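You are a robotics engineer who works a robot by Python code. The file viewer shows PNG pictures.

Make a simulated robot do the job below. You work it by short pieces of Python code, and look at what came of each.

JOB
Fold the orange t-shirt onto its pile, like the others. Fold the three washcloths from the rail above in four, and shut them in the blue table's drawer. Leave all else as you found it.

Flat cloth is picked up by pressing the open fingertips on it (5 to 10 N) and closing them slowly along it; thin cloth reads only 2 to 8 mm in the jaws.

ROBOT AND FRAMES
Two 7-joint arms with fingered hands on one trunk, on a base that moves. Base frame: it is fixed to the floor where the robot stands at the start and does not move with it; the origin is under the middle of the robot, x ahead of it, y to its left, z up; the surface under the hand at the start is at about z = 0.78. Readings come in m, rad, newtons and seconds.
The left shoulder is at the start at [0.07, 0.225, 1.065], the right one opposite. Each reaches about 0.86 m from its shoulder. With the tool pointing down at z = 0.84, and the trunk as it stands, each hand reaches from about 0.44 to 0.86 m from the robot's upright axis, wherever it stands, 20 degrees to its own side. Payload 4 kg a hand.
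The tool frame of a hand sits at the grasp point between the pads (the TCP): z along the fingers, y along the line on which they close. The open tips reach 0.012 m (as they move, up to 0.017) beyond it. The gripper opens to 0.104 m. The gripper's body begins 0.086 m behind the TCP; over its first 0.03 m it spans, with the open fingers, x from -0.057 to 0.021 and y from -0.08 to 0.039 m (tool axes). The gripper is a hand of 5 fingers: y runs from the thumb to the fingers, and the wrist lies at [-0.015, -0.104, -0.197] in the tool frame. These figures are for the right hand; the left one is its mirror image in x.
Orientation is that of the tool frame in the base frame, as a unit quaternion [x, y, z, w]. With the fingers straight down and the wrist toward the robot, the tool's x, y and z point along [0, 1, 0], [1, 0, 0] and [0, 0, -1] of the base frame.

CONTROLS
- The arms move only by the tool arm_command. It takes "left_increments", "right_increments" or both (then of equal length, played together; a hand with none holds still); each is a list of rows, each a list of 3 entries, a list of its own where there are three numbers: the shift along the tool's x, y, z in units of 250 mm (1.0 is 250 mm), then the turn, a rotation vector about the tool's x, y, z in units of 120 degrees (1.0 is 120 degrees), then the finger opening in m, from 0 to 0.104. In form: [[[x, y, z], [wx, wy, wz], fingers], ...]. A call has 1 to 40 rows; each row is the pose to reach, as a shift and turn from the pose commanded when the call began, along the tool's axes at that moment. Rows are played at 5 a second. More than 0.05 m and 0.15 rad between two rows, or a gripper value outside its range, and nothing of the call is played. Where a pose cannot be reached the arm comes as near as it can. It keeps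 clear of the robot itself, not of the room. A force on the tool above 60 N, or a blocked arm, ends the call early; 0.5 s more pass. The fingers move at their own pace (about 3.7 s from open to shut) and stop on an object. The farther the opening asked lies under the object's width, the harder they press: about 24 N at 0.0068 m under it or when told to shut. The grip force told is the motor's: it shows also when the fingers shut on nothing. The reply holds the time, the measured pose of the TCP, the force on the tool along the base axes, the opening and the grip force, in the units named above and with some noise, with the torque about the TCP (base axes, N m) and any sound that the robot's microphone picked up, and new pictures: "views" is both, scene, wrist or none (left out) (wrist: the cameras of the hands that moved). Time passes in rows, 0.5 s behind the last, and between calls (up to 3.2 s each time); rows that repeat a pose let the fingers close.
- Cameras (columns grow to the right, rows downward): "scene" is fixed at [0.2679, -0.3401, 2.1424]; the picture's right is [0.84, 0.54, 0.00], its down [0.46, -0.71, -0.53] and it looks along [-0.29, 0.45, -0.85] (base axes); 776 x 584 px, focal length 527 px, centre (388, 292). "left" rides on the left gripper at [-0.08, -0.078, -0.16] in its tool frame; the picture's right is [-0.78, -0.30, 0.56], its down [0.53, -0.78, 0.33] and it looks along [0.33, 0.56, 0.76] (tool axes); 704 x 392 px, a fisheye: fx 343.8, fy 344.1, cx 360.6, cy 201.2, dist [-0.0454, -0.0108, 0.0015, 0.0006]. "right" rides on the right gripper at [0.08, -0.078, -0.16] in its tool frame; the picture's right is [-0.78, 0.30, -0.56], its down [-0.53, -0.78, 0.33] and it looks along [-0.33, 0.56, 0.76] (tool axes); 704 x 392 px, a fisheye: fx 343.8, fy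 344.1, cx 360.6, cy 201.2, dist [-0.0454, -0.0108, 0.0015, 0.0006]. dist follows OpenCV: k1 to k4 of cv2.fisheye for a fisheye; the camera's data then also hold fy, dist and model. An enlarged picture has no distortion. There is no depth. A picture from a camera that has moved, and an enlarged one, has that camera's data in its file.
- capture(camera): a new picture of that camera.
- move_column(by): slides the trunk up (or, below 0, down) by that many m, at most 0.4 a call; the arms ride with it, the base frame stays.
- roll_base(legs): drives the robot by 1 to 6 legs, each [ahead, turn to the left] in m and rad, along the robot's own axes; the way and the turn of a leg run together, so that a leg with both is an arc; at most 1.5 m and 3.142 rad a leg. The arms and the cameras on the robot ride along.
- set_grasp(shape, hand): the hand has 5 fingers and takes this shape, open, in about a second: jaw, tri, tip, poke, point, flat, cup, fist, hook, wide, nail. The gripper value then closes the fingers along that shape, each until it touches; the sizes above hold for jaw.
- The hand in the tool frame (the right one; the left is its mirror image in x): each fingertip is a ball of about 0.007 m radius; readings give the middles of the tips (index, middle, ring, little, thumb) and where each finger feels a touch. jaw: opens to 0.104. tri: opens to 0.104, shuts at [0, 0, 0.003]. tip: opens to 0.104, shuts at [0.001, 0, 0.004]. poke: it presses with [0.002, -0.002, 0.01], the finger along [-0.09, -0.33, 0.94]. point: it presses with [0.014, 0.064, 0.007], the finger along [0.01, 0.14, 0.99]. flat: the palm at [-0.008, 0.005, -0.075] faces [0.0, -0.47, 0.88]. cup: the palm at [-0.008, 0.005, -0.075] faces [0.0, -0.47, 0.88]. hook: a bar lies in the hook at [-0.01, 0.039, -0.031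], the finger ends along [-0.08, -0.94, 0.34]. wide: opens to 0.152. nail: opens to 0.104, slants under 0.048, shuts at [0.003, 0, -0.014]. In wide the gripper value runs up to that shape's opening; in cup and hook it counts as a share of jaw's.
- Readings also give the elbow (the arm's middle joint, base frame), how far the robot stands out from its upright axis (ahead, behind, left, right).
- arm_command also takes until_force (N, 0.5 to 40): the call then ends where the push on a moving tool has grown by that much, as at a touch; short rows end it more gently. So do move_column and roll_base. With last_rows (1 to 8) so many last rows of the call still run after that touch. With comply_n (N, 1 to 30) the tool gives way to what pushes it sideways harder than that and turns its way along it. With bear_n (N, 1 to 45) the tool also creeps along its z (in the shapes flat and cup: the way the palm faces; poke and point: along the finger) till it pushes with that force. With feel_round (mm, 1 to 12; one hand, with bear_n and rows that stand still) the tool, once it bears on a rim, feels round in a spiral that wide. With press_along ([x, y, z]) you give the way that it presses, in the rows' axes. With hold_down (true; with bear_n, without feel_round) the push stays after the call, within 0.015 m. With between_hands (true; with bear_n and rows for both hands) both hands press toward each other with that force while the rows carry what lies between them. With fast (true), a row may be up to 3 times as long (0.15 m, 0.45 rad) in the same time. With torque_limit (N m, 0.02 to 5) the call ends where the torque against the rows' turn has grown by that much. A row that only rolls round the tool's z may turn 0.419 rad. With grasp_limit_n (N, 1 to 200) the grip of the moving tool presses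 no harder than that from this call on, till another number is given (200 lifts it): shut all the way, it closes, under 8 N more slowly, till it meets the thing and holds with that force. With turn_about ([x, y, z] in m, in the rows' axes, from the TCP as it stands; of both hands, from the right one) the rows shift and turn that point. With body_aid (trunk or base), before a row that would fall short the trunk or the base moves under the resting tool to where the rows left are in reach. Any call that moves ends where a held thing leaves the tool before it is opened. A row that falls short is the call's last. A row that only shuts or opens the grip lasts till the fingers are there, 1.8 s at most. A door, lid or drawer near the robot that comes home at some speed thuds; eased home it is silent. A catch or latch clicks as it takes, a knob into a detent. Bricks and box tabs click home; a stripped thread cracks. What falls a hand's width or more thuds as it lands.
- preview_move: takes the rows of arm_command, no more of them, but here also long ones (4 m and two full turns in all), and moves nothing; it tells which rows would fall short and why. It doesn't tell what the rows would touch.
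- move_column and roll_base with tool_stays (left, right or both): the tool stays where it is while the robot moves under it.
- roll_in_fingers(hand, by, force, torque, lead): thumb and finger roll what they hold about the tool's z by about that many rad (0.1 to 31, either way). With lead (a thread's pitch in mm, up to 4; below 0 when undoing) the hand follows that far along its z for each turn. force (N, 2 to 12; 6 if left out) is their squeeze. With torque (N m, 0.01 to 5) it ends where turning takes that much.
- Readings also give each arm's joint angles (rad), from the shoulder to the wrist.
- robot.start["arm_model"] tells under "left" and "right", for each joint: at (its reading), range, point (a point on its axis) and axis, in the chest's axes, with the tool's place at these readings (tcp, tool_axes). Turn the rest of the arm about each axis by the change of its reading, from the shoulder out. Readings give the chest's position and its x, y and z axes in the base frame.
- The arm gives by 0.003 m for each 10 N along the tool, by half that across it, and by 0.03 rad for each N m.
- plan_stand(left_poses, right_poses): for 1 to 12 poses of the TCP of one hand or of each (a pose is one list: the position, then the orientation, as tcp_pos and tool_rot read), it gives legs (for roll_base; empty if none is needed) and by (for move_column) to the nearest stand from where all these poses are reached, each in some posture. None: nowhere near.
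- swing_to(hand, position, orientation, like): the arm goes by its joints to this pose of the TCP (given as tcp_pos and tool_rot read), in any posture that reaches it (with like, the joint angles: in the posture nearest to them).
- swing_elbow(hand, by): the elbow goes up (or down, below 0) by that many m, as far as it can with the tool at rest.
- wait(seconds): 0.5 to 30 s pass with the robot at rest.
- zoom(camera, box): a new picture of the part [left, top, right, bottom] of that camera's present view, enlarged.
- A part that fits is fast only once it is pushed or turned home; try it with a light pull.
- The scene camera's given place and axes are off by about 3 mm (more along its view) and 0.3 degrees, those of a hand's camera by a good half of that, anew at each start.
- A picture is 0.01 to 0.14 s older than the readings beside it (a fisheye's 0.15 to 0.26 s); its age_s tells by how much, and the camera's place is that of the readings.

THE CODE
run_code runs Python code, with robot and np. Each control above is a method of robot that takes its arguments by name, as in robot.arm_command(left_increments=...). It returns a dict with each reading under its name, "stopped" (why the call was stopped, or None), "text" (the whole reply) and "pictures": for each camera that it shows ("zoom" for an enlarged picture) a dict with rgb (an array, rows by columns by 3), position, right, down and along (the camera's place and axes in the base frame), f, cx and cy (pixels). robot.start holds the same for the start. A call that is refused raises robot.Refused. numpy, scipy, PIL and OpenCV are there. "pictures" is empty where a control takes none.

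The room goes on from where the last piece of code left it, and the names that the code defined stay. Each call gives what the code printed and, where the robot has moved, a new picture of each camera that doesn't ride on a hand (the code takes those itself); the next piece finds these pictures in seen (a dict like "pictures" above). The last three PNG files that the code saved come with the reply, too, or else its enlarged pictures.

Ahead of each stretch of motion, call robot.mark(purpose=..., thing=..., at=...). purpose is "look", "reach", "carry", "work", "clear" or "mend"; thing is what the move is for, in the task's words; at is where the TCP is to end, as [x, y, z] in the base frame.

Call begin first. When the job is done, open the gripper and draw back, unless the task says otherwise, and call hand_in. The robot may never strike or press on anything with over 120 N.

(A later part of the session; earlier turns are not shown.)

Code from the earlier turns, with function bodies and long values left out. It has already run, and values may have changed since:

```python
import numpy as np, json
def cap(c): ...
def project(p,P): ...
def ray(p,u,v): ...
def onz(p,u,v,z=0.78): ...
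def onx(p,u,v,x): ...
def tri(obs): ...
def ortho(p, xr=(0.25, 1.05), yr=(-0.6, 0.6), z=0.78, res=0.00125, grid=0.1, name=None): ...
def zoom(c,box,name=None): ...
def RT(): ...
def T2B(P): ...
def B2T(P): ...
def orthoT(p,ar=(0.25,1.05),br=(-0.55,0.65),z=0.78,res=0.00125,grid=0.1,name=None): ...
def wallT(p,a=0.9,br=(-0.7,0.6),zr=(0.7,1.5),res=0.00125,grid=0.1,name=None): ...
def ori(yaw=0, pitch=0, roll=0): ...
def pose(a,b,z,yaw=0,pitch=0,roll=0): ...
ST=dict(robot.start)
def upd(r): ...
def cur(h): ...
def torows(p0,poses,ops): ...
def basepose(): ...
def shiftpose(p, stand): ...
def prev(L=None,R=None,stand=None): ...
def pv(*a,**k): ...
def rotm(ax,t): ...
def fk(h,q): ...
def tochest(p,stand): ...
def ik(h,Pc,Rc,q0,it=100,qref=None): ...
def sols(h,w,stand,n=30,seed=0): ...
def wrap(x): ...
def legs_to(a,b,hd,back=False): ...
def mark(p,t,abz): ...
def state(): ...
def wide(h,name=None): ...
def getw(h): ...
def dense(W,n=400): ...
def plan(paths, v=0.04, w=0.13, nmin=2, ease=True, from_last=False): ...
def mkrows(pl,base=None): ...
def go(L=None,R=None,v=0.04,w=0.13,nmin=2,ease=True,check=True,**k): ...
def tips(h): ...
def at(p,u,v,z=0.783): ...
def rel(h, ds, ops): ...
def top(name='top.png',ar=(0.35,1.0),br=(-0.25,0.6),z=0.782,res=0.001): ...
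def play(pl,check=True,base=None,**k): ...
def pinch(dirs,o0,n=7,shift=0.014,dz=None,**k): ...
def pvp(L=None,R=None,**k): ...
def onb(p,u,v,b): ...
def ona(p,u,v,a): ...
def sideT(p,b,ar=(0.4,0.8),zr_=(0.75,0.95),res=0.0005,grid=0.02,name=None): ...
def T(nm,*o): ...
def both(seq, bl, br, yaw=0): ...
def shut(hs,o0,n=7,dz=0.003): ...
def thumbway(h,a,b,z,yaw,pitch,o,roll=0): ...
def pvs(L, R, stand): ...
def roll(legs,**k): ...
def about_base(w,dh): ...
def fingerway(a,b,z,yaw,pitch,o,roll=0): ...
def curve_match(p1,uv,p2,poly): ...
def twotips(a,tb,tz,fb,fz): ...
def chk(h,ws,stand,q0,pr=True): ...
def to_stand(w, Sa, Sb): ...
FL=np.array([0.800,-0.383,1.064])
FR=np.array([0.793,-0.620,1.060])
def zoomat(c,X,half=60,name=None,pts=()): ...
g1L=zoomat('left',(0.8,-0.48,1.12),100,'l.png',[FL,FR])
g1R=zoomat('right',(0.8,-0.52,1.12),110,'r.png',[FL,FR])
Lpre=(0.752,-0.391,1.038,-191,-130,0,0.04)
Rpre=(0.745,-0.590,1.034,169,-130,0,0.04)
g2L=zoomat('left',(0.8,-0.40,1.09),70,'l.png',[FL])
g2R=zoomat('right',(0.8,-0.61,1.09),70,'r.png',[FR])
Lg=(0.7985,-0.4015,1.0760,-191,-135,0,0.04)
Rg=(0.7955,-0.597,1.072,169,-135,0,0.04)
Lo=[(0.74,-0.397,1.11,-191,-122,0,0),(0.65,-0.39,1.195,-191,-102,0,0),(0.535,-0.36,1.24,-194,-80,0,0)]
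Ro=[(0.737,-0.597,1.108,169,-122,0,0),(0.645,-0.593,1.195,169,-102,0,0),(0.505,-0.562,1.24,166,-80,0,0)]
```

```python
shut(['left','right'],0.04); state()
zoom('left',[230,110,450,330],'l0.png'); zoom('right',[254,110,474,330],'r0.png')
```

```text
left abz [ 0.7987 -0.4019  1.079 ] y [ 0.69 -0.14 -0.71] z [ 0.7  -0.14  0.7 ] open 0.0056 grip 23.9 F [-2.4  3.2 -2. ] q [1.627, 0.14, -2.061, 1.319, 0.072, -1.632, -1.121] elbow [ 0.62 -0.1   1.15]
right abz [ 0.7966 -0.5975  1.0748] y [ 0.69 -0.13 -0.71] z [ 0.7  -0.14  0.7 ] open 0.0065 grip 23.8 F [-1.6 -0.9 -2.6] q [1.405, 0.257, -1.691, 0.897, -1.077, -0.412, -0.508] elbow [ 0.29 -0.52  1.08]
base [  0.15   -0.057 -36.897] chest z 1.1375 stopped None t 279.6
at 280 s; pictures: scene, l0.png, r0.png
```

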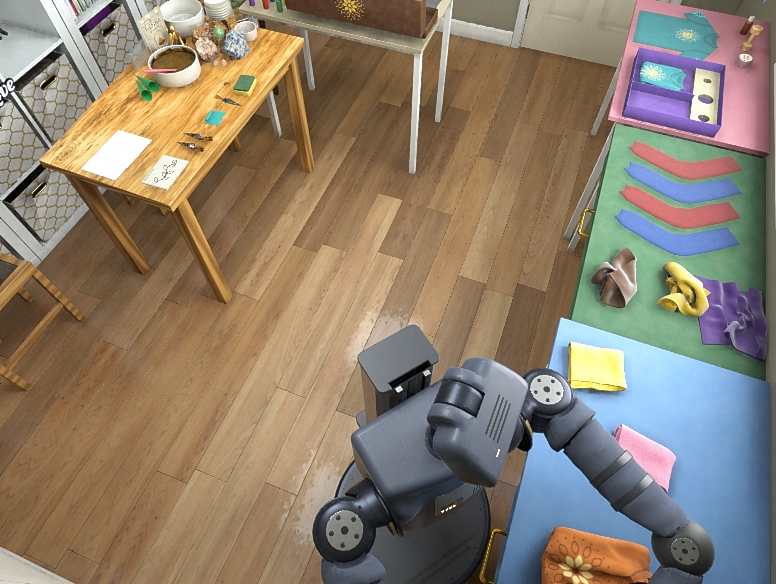

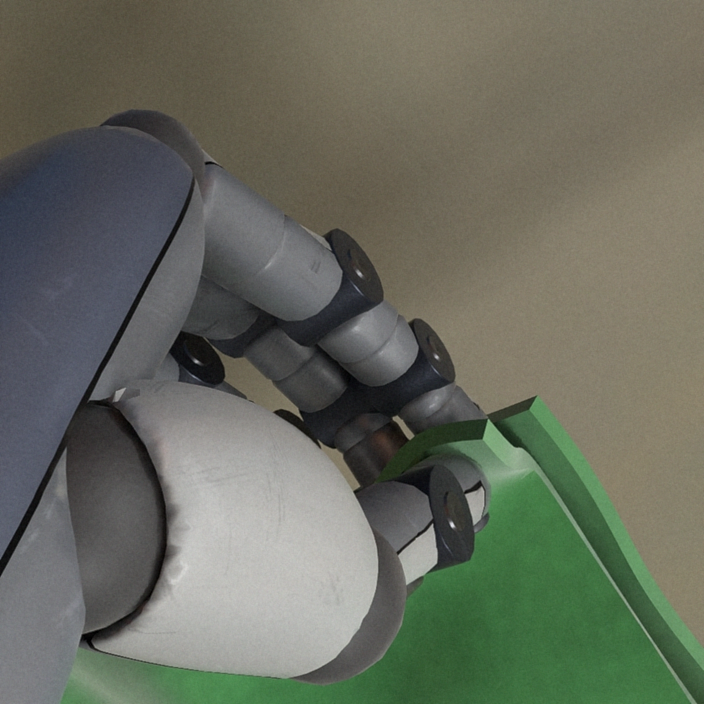

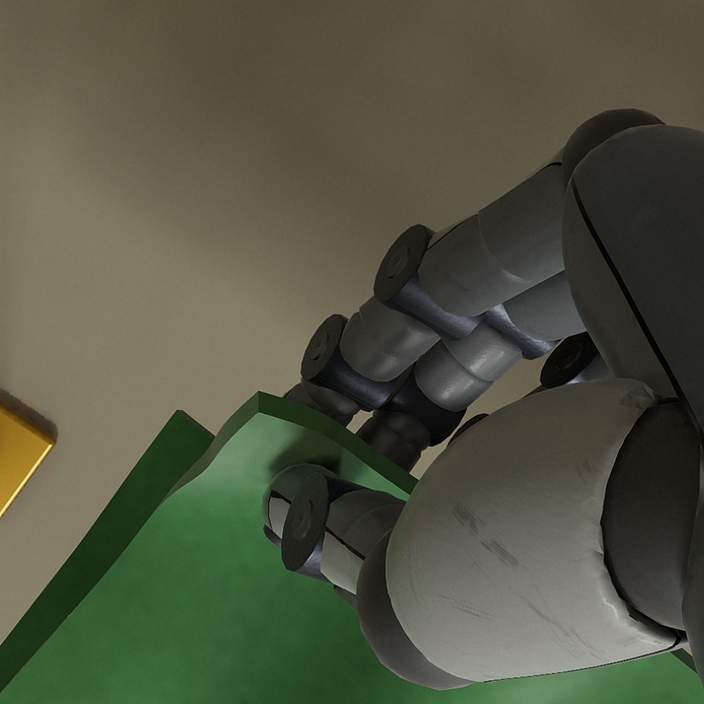

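```python
Lo=[(0.74,-0.399,1.112,-191,-122,0,0),(0.65,-0.39,1.195,-191,-102,0,0),(0.535,-0.362,1.24,-194,-80,0,0)]
Ro=[(0.737,-0.596,1.109,169,-122,0,0),(0.645,-0.589,1.195,169,-102,0,0),(0.508,-0.561,1.24,166,-80,0,0)]
mark('carry','green washcloth',Lo[-1][:3])
r=go(L=Lo,R=Ro,v=0.035); state()
wide('left','l.png'); wide('right','r.png')
ok=r['stopped'] is None and ST['left_opening']>0.003 and ST['right_opening']>0.003
print(ok)
```

```text
left abz [ 0.5339 -0.3617  1.2392] y [-0.16  0.04 -0.99] z [ 0.96 -0.24 -0.17] open 0.0022 grip 23.8 F [0.1 2.  0.3] q [2.365, 0.033, -1.628, 1.597, 1.642, -1.784, -1.29] elbow [ 0.52 -0.07  1.37]
right abz [ 0.5062 -0.5607  1.2387] y [-0.17  0.04 -0.99] z [ 0.96 -0.24 -0.17] open 0.0034 grip 23.8 F [ 1.8  1.2 -1. ] q [2.569, 0.85, -2.096, 1.834, 1.866, -1.019, -2.608] elbow [ 0.04 -0.55  1.33]
base [  0.15   -0.057 -36.897] chest z 1.1369 stopped None t 283.7
False
at 284 s; pictures: scene, l.png, r.png
```

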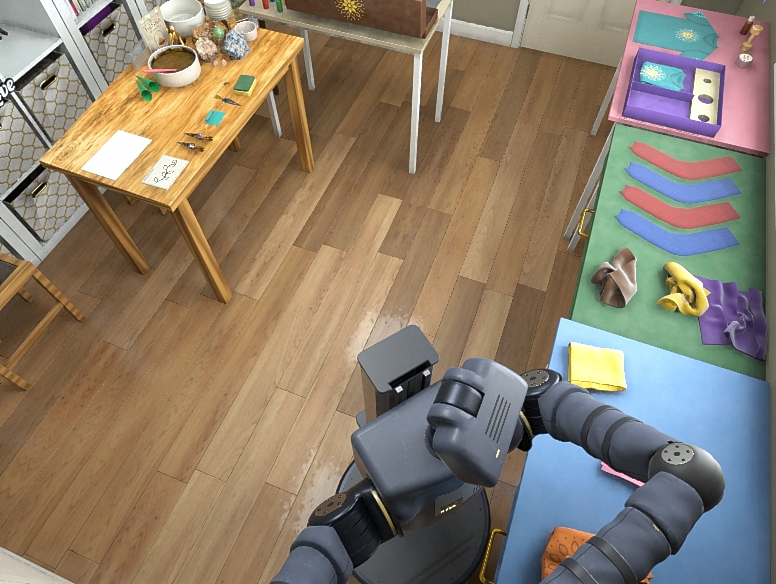

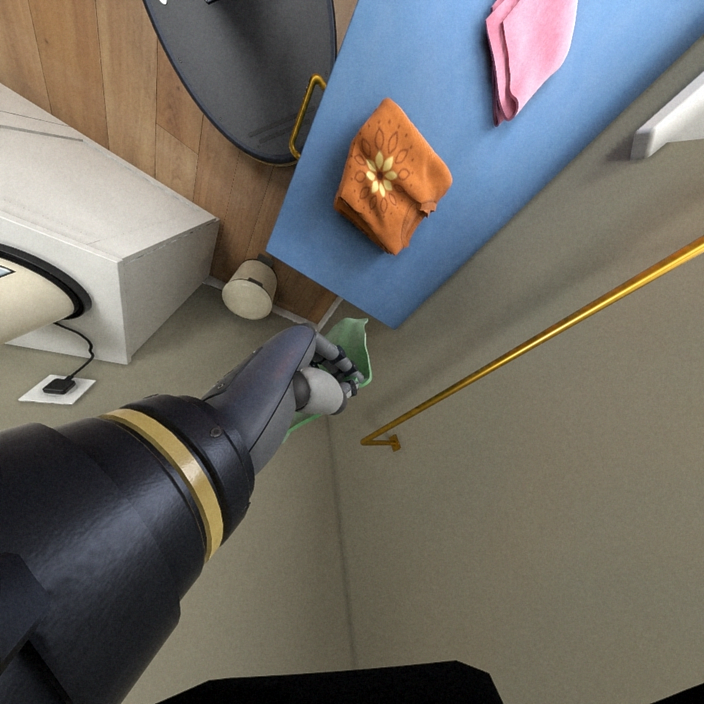

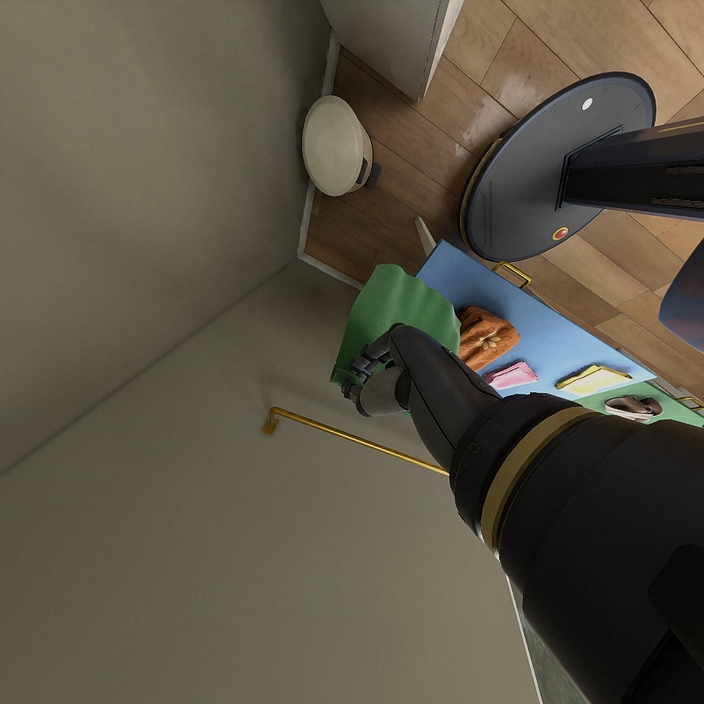

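```python
zoom('left',[270,150,430,310],'l0.png'); zoom('right',[274,150,434,310],'r0.png')
S1n=tuple(basepose())+(0.0716,)
S2=(0.032,-0.035,14,0.0716)
Ln=to_stand(tuple(getw('left')),S1n,S2); Rn=to_stand(tuple(getw('right')),S1n,S2); print(np.round(Ln,3),np.round(Rn,3))
seq=[(0.44,0,1.17,-58,0),(0.412,0,1.087,-45,0),(0.42,0,1.046,-45,0),(0.485,0,0.992,-45,0),(0.557,0,0.925,-45,0),(0.465,0,0.808,-45,0)]
L,R=both(seq,0.252,0.05)
L=[(0.49,0.19,1.22,-160,-70,0,0)]+L; R=[(0.57,0.005,1.22,200,-70,0,0)]+R
inv=lambda W:[to_stand(w,S2,S1n) for w in W]
print(pvp(L=inv(L),R=inv(R)))
```

```text
[   0.51     0.071    1.239 -143.954  -80.469   -0.69     0.   ] [  0.647  -0.076   1.239 218.174 -80.247   1.323   0.   ]
(21, 'every row is in reach')
at 288 s; pictures: scene, l0.png, r0.png
```

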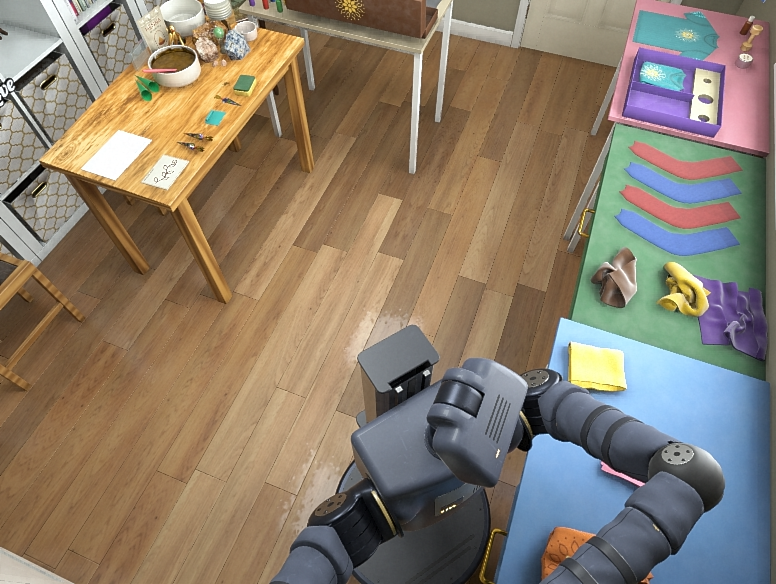

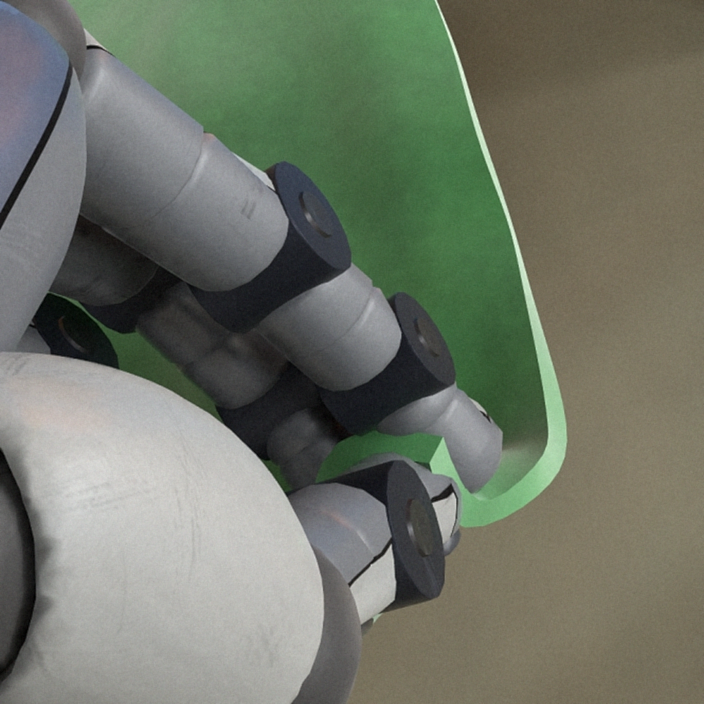

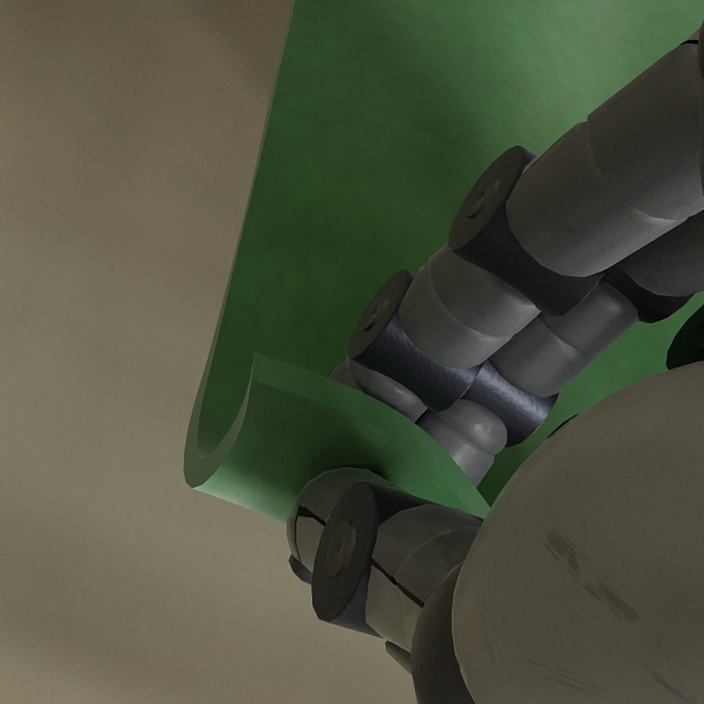

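```python
mark('carry','green washcloth',Ln[:3])
r=roll([[-0.125,float(np.radians(51))]]); print(basepose(),ST['left_opening'],ST['right_opening'])
if r['stopped'] is None and ST['left_opening']>0.0012 and ST['right_opening']>0.0012:
    seq=[(0.435,0,1.16,-58,0),(0.410,0,1.087,-45,0),(0.42,0,1.046,-45,0),(0.485,0,0.992,-45,0),(0.557,0,0.925,-45,0)]
    L,R=both(seq,0.255,0.052)
    L=[(0.47,0.19,1.22,-160,-70,0,0)]+L; R=[(0.545,0.005,1.22,200,-70,0,0)]+R
    mark('work','green washcloth',L[-1][:3])
    go(L=L,R=R,v=0.038)
state()
f1L=zoom('left',[200,60,560,392],'l.png'); f1R=zoom('right',[144,60,504,392],'r.png'); top('t0.png')
```

```text
(np.float64(0.031735664839047814), np.float64(-0.03486054470635284), np.float64(13.810142985756222)) 0.0022 0.0034
left abz [0.5576 0.2553 0.9247] y [-0.71  0.   -0.71] z [ 0.71 -0.   -0.71] open 0.0022 grip 23.9 F [-0.2  1.3 -1. ] q [1.709, 0.667, -1.752, 1.726, 1.56, -1.363, -2.325] elbow [0.26 0.45 1.17]
right abz [0.5575 0.0522 0.9247] y [-0.71 -0.   -0.71] z [ 0.71 -0.   -0.71] open 0.0037 grip 23.6 F [-1.5  1.4  0.7] q [1.983, 0.222, -2.073, 1.696, 1.799, -1.148, -1.546] elbow [ 0.46 -0.22  1.26]
base [ 0.032 -0.035 13.81 ] chest z 1.1368 stopped None t 295.9
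at 296 s; pictures: scene, l.png, r.png, t0.png
```

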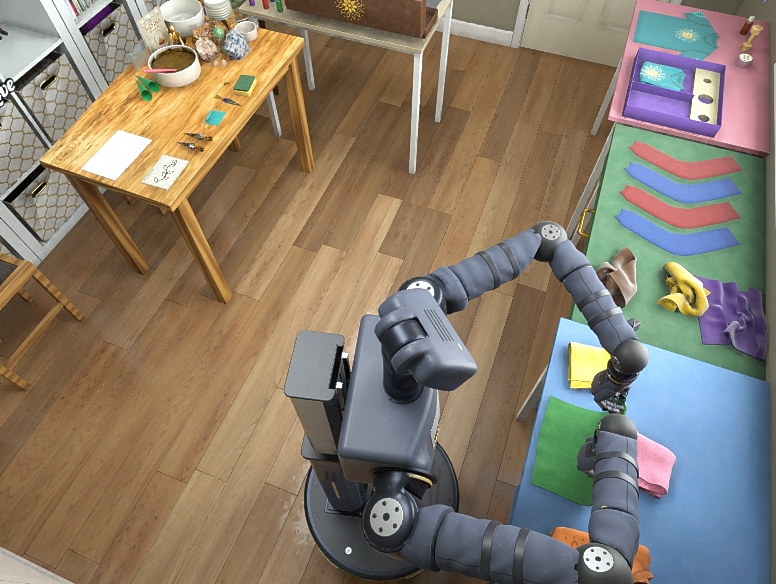

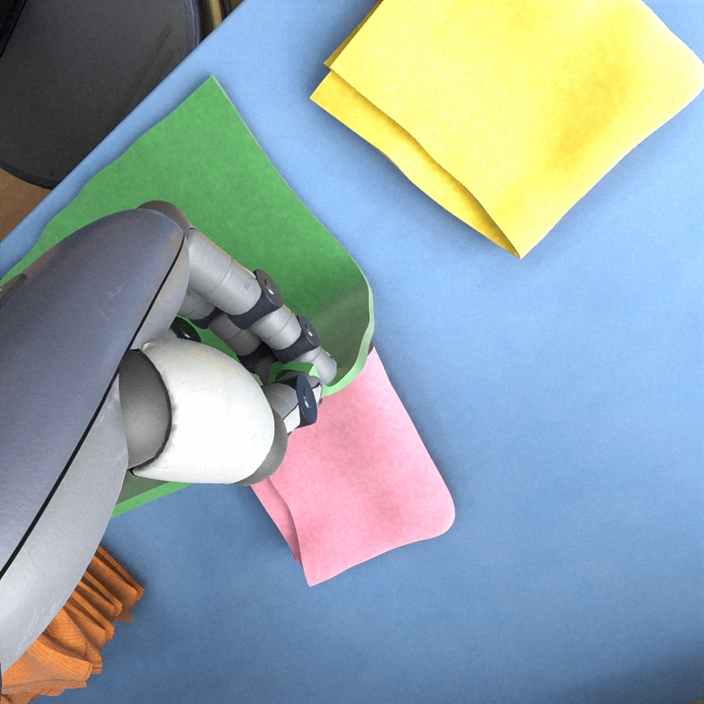

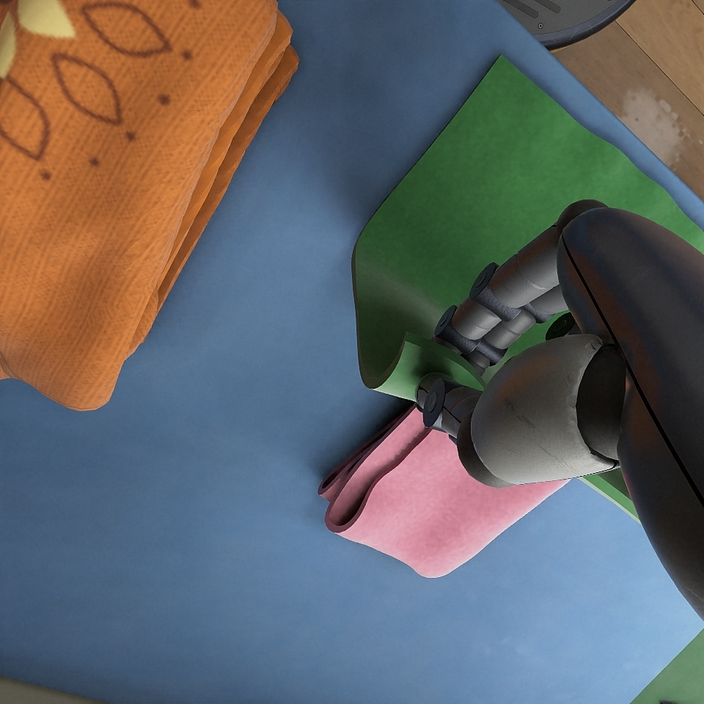

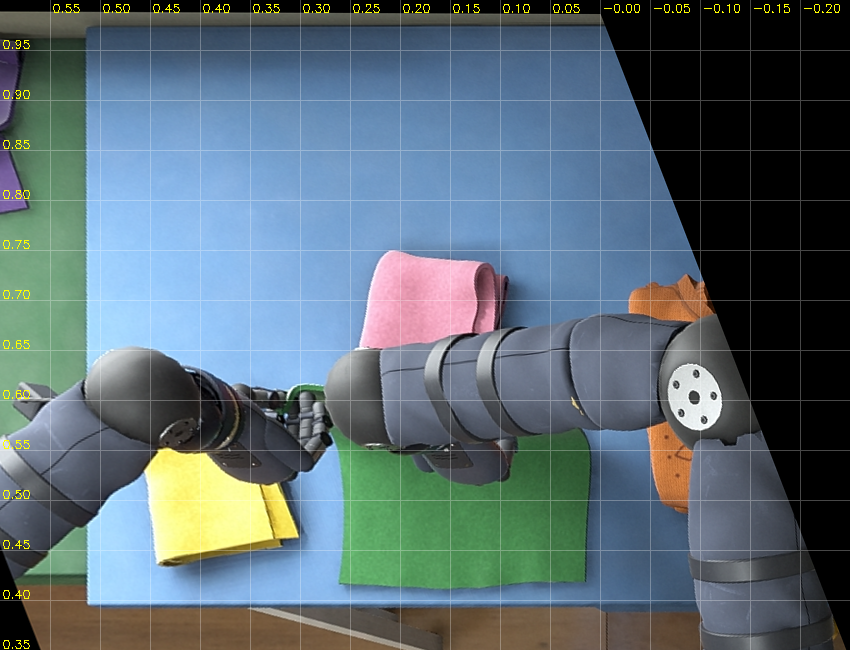

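```python
print(at(f1L,214,76),at(f1R,501,55))
def intool(h,p,u,v,y=0.0):
    P,R=cur(h); o=np.array(p['position']); d=np.array(p['along'])+np.array(p['right'])*(u-p['cx'])/p['f']+np.array(p['down'])*(v-p['cy'])/p['f']
    ot=R.inv().apply(o-P); dt=R.inv().apply(d); s=(y-ot[1])/dt[1]; return (ot+s*dt).round(4)
zl=zoom('left',[300,180,420,300],'l.png'); zr=zoom('right',[284,180,404,300],'r.png')
for y in(-0.003,0,0.004): print(y,intool('left',f1L,318,366,y),intool('right',f1R,407,333,y))
```

```text
[0.4115 0.2637 0.783 ] [0.4146 0.0219 0.783 ]
-0.003 [-0.013  -0.003  -0.0165] [ 0.0284 -0.003  -0.0266]
0 [-0.0103  0.     -0.0107] [ 0.0263  0.     -0.0212]
0.004 [-0.0067  0.004  -0.003 ] [ 0.0235  0.004  -0.014 ]
at 296 s; pictures: l.png, r.png
```

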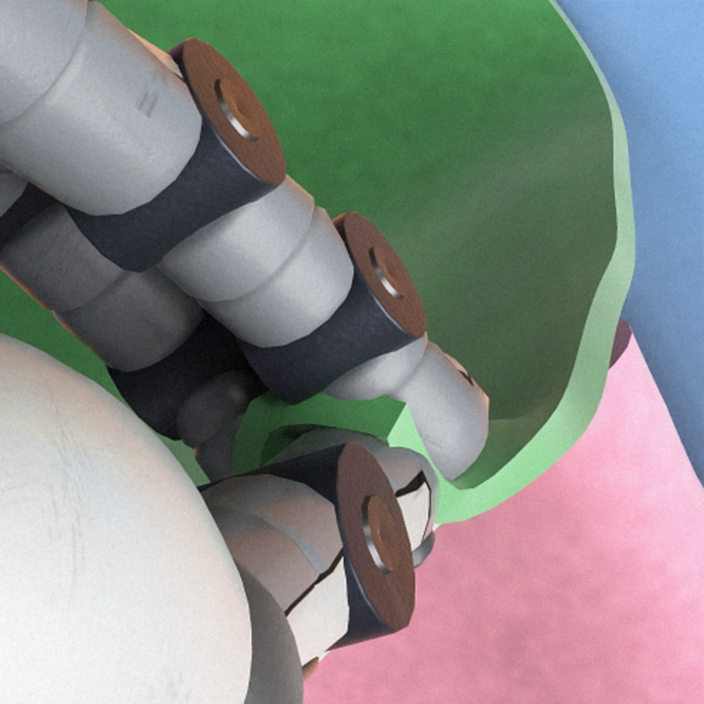

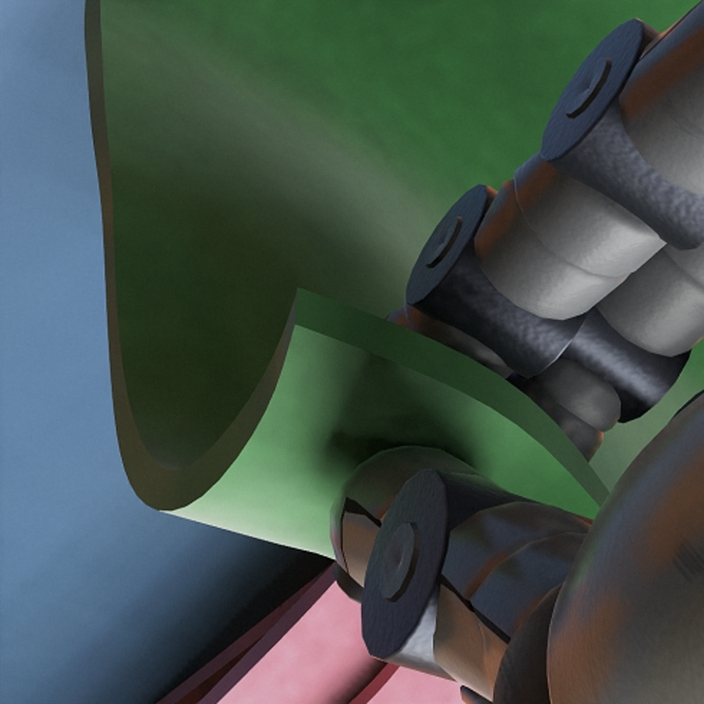

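```python
aL,bL,aR,bR=0.441,0.2535,0.4505,0.0485
L=[(0.52,0.255,0.905,-180,-45,0,0),(aL+0.03,bL,0.857,-180,-45,0,0),(aL,bL,0.808,-180,-45,0,0)]
R=[(0.523,0.051,0.905,180,-45,0,0),(aR+0.028,bR,0.857,180,-45,0,0),(aR,bR,0.808,180,-45,0,0)]
mark('work','green washcloth',L[-1][:3])
go(L=L,R=R,v=0.025); state()
f2L=zoom('left',[200,60,560,392],'l.png'); f2R=zoom('right',[144,60,504,392],'r.png'); top('t0.png')
```

```text
left abz [0.4409 0.2526 0.8086] y [-0.71  0.   -0.71] z [ 0.71 -0.   -0.71] open 0.0022 grip 23.7 F [-0.2  1.1  0.4] q [1.525, 0.852, -1.918, 2.115, 1.206, -1.197, -2.035] elbow [0.22 0.49 1.12]
right abz [0.4504 0.0486 0.8088] y [-0.71 -0.   -0.71] z [ 0.71 -0.   -0.71] open 0.0037 grip 23.9 F [0.3 1.7 1.8] q [1.648, 0.183, -2.021, 1.941, 1.342, -1.201, -1.086] elbow [ 0.48 -0.2   1.15]
base [ 0.032 -0.035 13.81 ] chest z 1.1379 stopped None t 298.7
at 299 s; pictures: scene, l.png, r.png, t0.png
```

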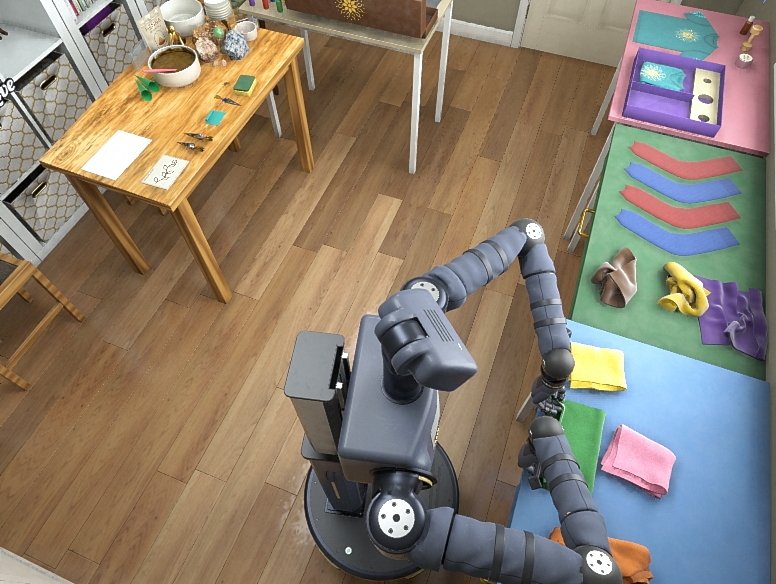

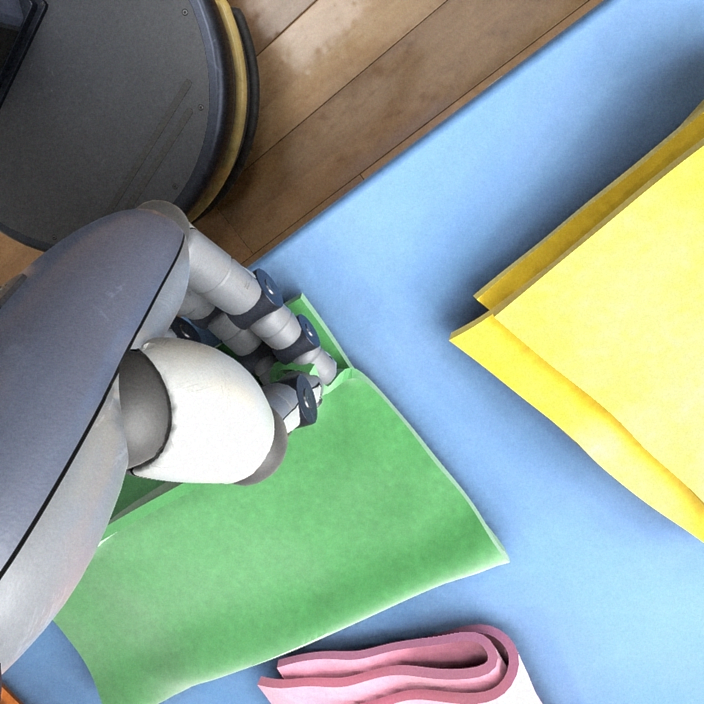

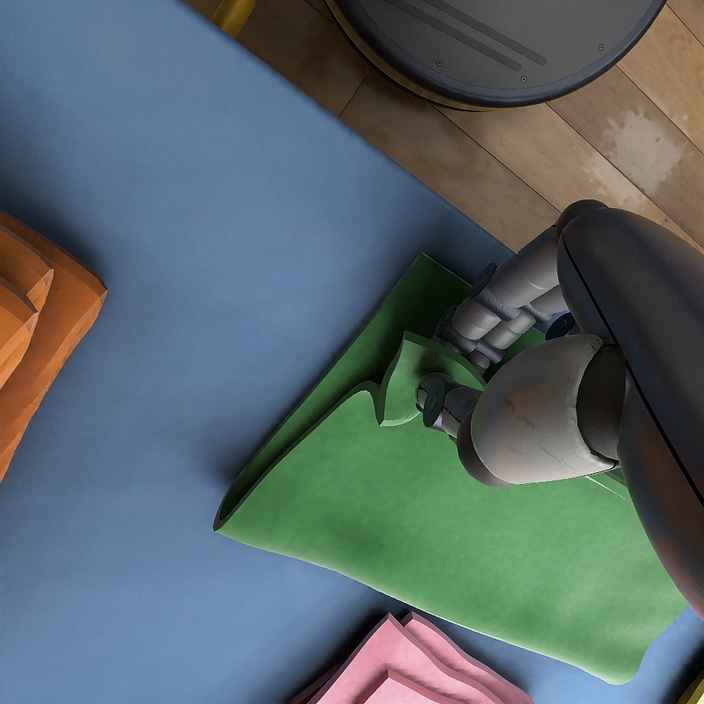

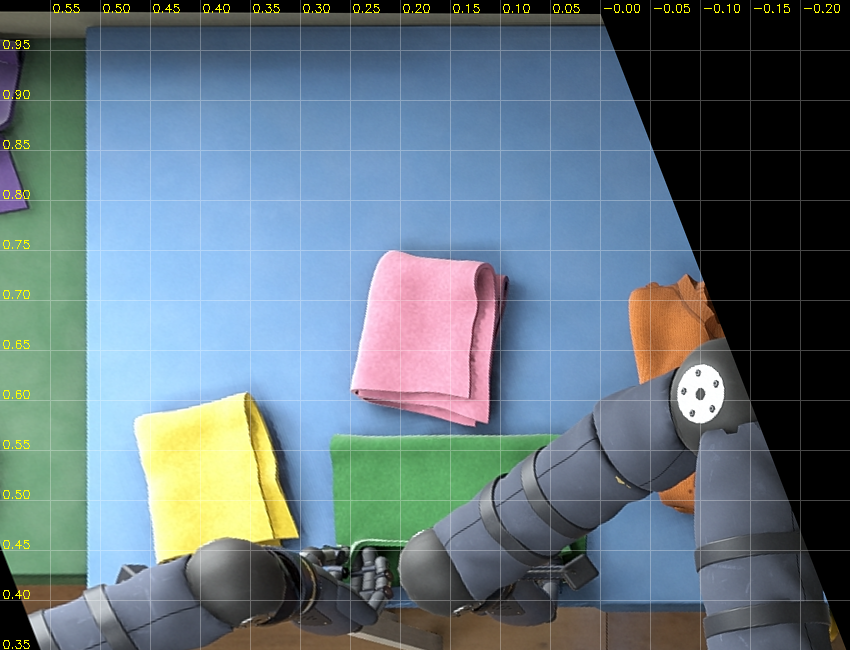

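```python
mark('clear','green washcloth',(0.39,0.255,0.87))
L=[(aL-0.006,bL,0.807,-180,-47,0,0),(aL-0.007,bL,0.811,-180,-47,0,0.018)]
R=[(aR-0.010,bR,0.807,180,-47,0,0),(aR-0.011,bR,0.811,180,-47,0,0.018)]
def lin(h,ws,ns):
    W=[getw(h)]+[np.array(w,float) for w in ws]; out=[]
    for i,n in enumerate(ns):
        for s in np.linspace(0,1,n+1)[1:]: out.append(W[i]*(1-s)+W[i+1]*s)
    return np.array(out)
L+=[(aL-0.045,bL,0.813,-180,-47,0,0.02),(aL-0.055,bL+0.005,0.84,-177,-44,0,0.022)]
R+=[(aR-0.050,bR,0.813,180,-47,0,0.02),(aR-0.062,bR-0.005,0.84,178,-45,0,0.022)]
play({'left':lin('left',L,[2,4,4,2]),'right':lin('right',R,[2,4,4,2])}); state()
f3L=zoom('left',[200,60,560,392],'l.png'); f3R=zoom('right',[144,60,504,392],'r.png'); top('t0.png')
```

```text
left abz [0.3857 0.2585 0.8396] y [-0.72 -0.04 -0.69] z [ 0.69  0.04 -0.72] open 0.0208 grip 0.1 F [ 0.4 -0.8 -2.2] q [1.571, 0.972, -1.897, 2.318, 1.229, -1.292, -1.925] elbow [0.18 0.5  1.13]
right abz [0.3877 0.0436 0.84  ] y [-0.71  0.03 -0.71] z [ 0.71 -0.02 -0.71] open 0.0226 grip 0.1 F [ 1.1  1.1 -1. ] q [1.679, 0.138, -1.95, 2.114, 1.356, -1.288, -0.859] elbow [ 0.48 -0.18  1.17]
base [ 0.032 -0.035 13.81 ] chest z 1.1379 stopped None t 301.5
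at 302 s; pictures: scene, l.png, r.png, t0.png
```

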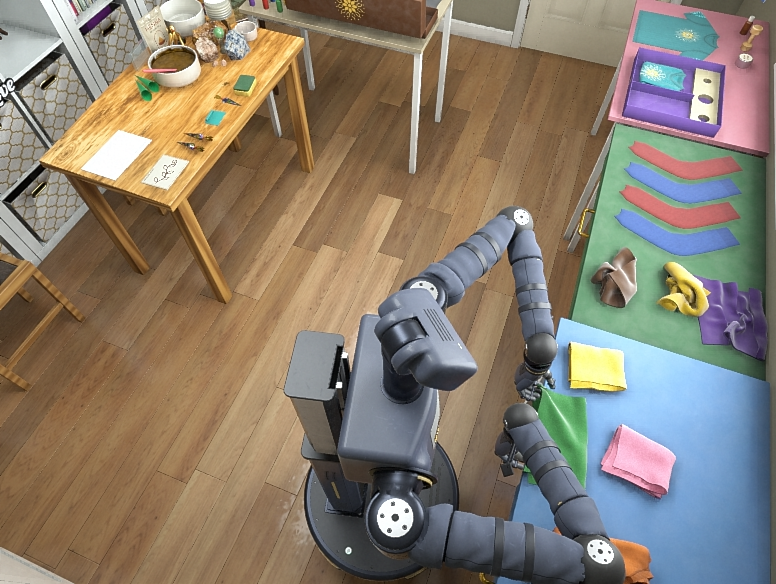

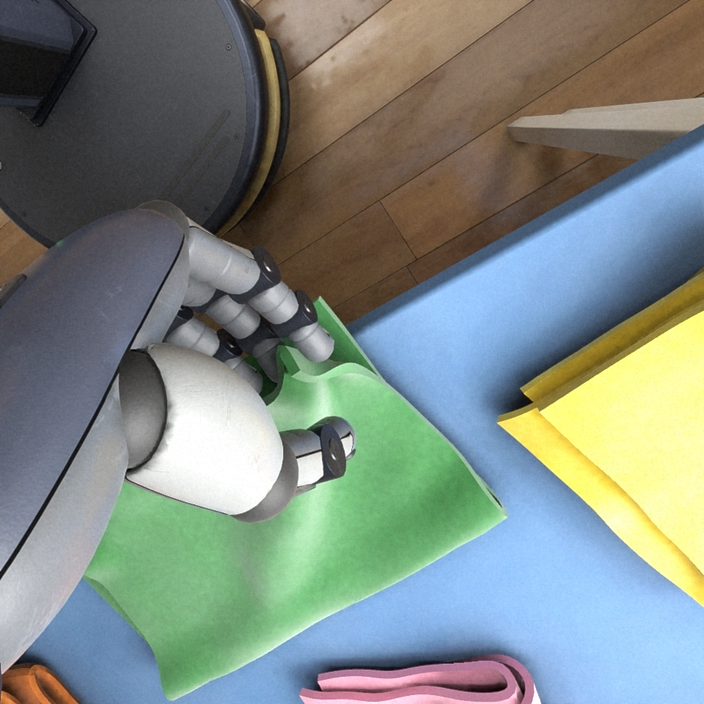

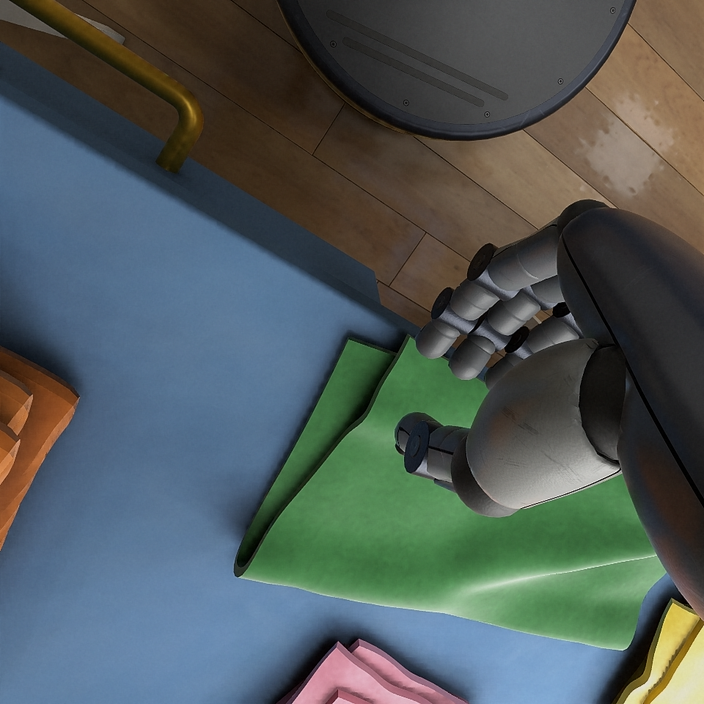

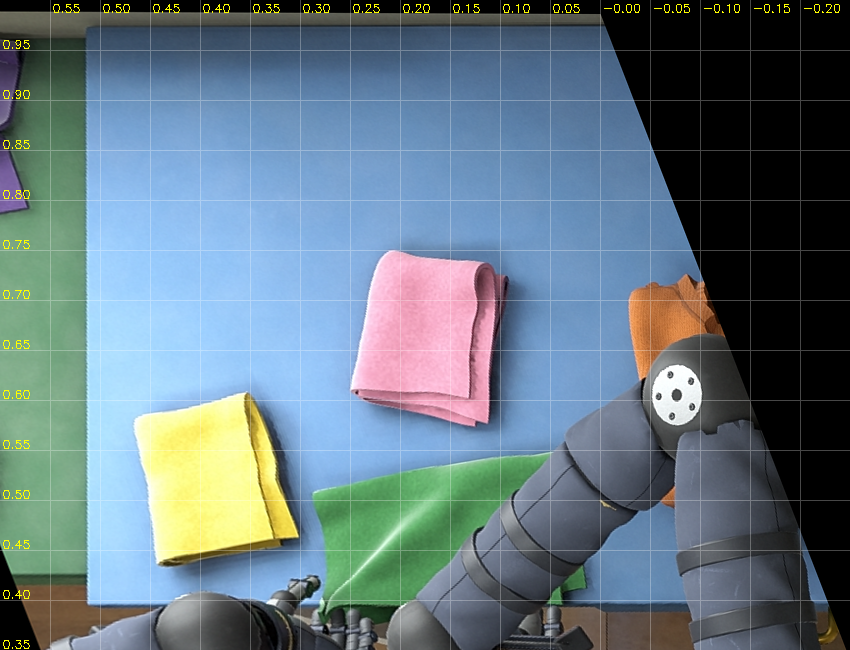

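```python
zl=zoom('left',[290,170,430,310],'l.png'); zoom('scene',[500,350,620,470],'s.png'); wide('right','r.png')
print(tips('left')); print(ST.get('left_touch'))
print(at(f3L,320,297),at(f3L,505,515,0.787),at(f3R,349,338),at(f3R,237,573,0.787),at(f3R,408,337,0.787))
```

```text
[[0.3753 0.2638 0.8246]
 [0.3769 0.2468 0.824 ]
 [0.3745 0.2297 0.827 ]
 [0.3653 0.2145 0.834 ]
 [0.401  0.2588 0.8498]]
None
[0.3693 0.2627 0.783 ] [0.5117 0.2808 0.787 ] [0.4103 0.0201 0.783 ] [0.5546 0.0426 0.787 ] [0.3939 0.0428 0.787 ]
at 302 s; pictures: l.png, s.png, r.png
```

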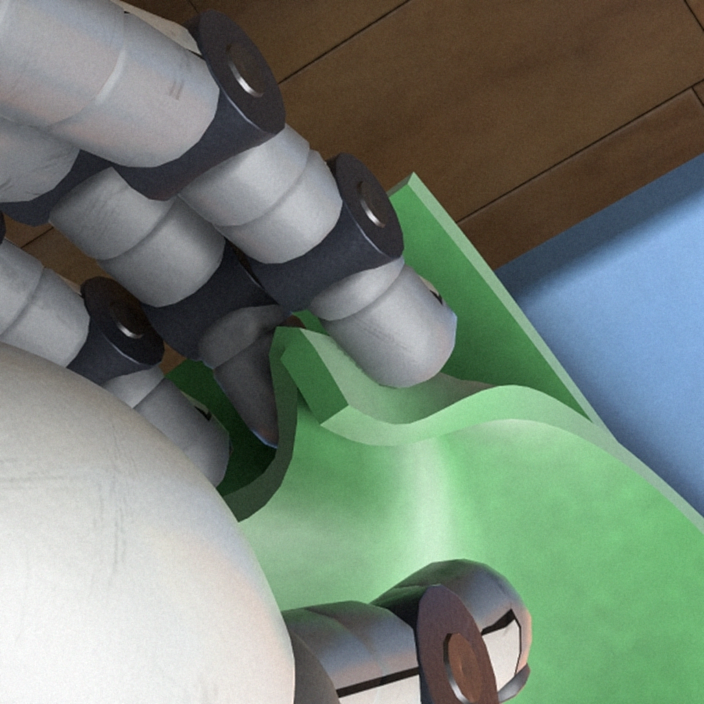

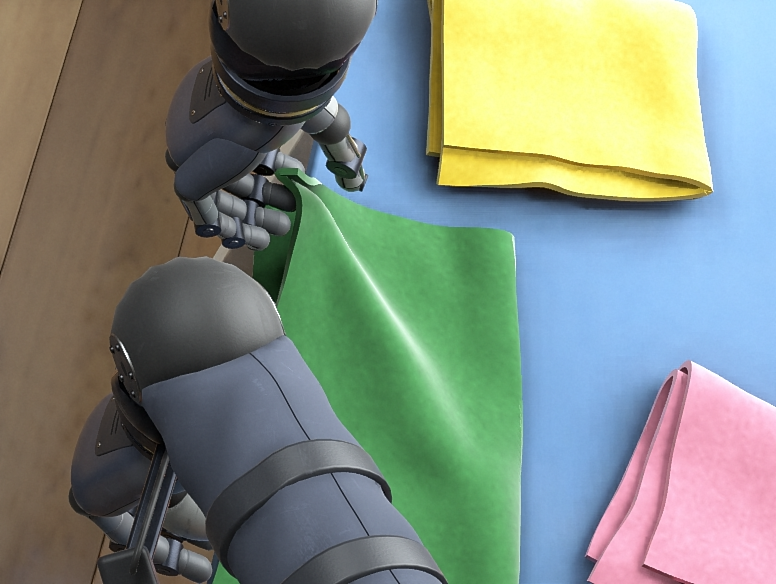

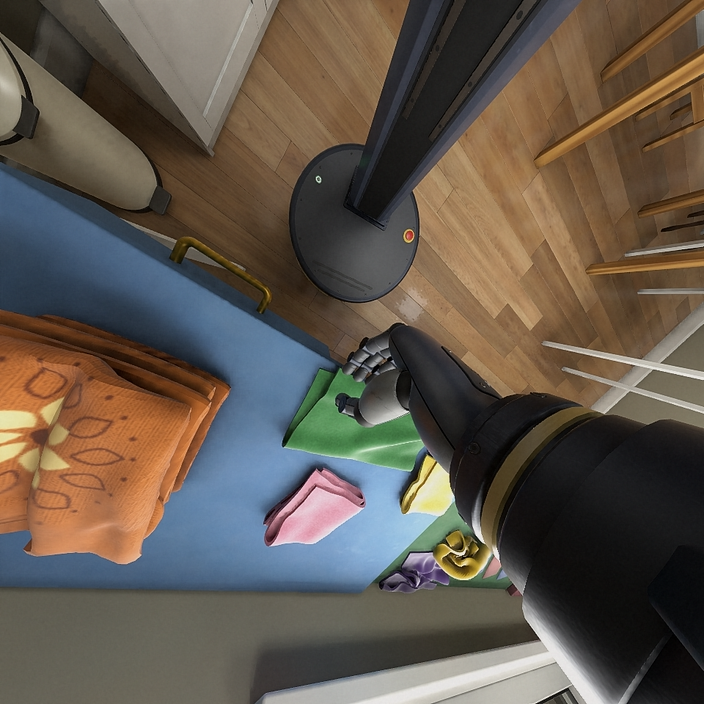

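```python
for p_ in (-10,0,6):
    w=thumbway('left',0.421,0.251,0.800,-178,p_,0.022); print(p_,np.round(w,3),pvp(L=[w]))
    print(chk('left',[w],tuple(basepose())+(0.072,),ST['left_joint angles']))
for yaw,p_ in ((178,-30),(178,-15),(150,-20)):
    print(pvp(R=[(0.43,0.085,0.83,yaw,p_,0,0.02),(0.44,0.05,0.80,yaw,p_,0,0.02)]))
```

```text
-10 [   0.403    0.25     0.8   -178.     -10.       0.       0.022] (7, 'every row is in reach')
left [   0.403    0.25     0.8   -178.     -10.       0.   ] e 0.0003 [ 1.54  0.65 -1.91  1.73  1.84 -1.53 -2.32] elbow [0.27 0.44 1.12]
[array([ 1.53789012,  0.6500467 , -1.91473385,  1.73148126,  1.84481412, -1.52795798, -2.31946517])]
0 [   0.403    0.25     0.803 -178.       0.       0.       0.022] (8, 'every row is in reach')
left [   0.403    0.25     0.803 -178.       0.       0.   ] e 0.0000 [ 1.52  0.56 -1.92  1.56  1.98 -1.66 -2.4 ] elbow [0.29 0.42 1.12]
[array([ 1.51881989,  0.56430004, -1.92120573,  1.55879955,  1.97883705, -1.66388811, -2.40455389])]
6 [   0.403    0.25     0.805 -178.       6.       0.       0.022] (9, 'every row is in reach')
left [   0.403    0.25     0.805 -178.       6.       0.   ] e 0.0001 [ 1.5   0.51 -1.93  1.45  2.05 -1.75 -2.45] elbow [0.3  0.41 1.11]
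[array([ 1.50335544,  0.50950006, -1.93114725,  1.44882226,  2.04795448, -1.75065523, -2.451999  ])]
(5, 'every row is in reach')
(7, 'every row is in reach')
(8, 'every row is in reach')
at 302 s; pictures: scene
```

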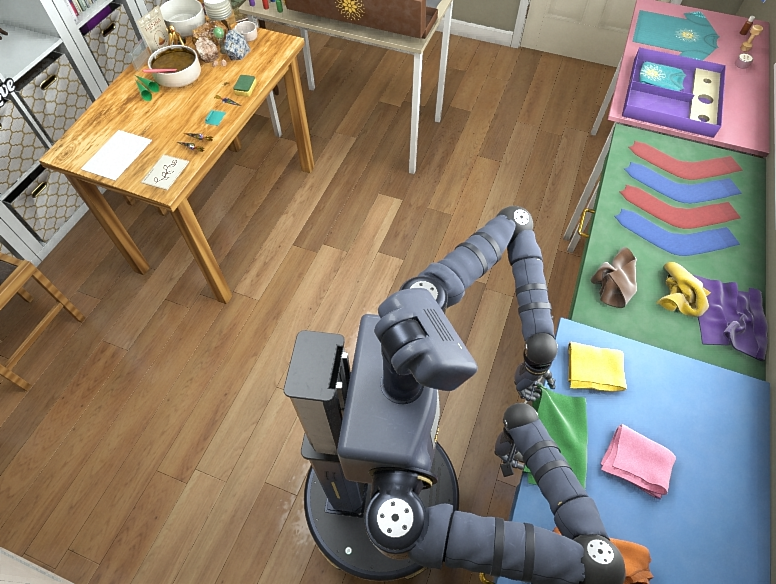

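```python
w=thumbway('left',0.419,0.252,0.803,-178,4,0.022)
mark('mend','green washcloth',w[:3])
go(L=[w],v=0.02); state(); print(tips('left'))
f4L=zoom('left',[200,60,560,392],'l.png'); f4R=zoom('right',[144,60,504,392],'r.png'); zoom('scene',[500,370,630,510],'s.png')
```

```text
left abz [0.4021 0.2511 0.8073] y [-1.   -0.03  0.07] z [-0.07 -0.01 -1.  ] open 0.022 grip 0.1 F [-2.3  0.7  0.7] q [1.497, 0.543, -1.899, 1.499, 2.018, -1.74, -2.428] elbow [0.29 0.42 1.11]
right abz [0.3879 0.0435 0.8395] y [-0.71  0.02 -0.7 ] z [ 0.7  -0.02 -0.71] open 0.0226 grip 0.2 F [0.4 1.8 0.5] q [1.681, 0.14, -1.946, 2.108, 1.368, -1.288, -0.869] elbow [ 0.48 -0.18  1.17]
base [ 0.032 -0.035 13.81 ] chest z 1.1367 stopped None t 303.9
[[0.3839 0.2564 0.8048]
 [0.3829 0.2397 0.805 ]
 [0.3852 0.2224 0.8085]
 [0.3841 0.2078 0.8207]
 [0.4212 0.2517 0.8027]]
at 304 s; pictures: scene, l.png, r.png, s.png
```

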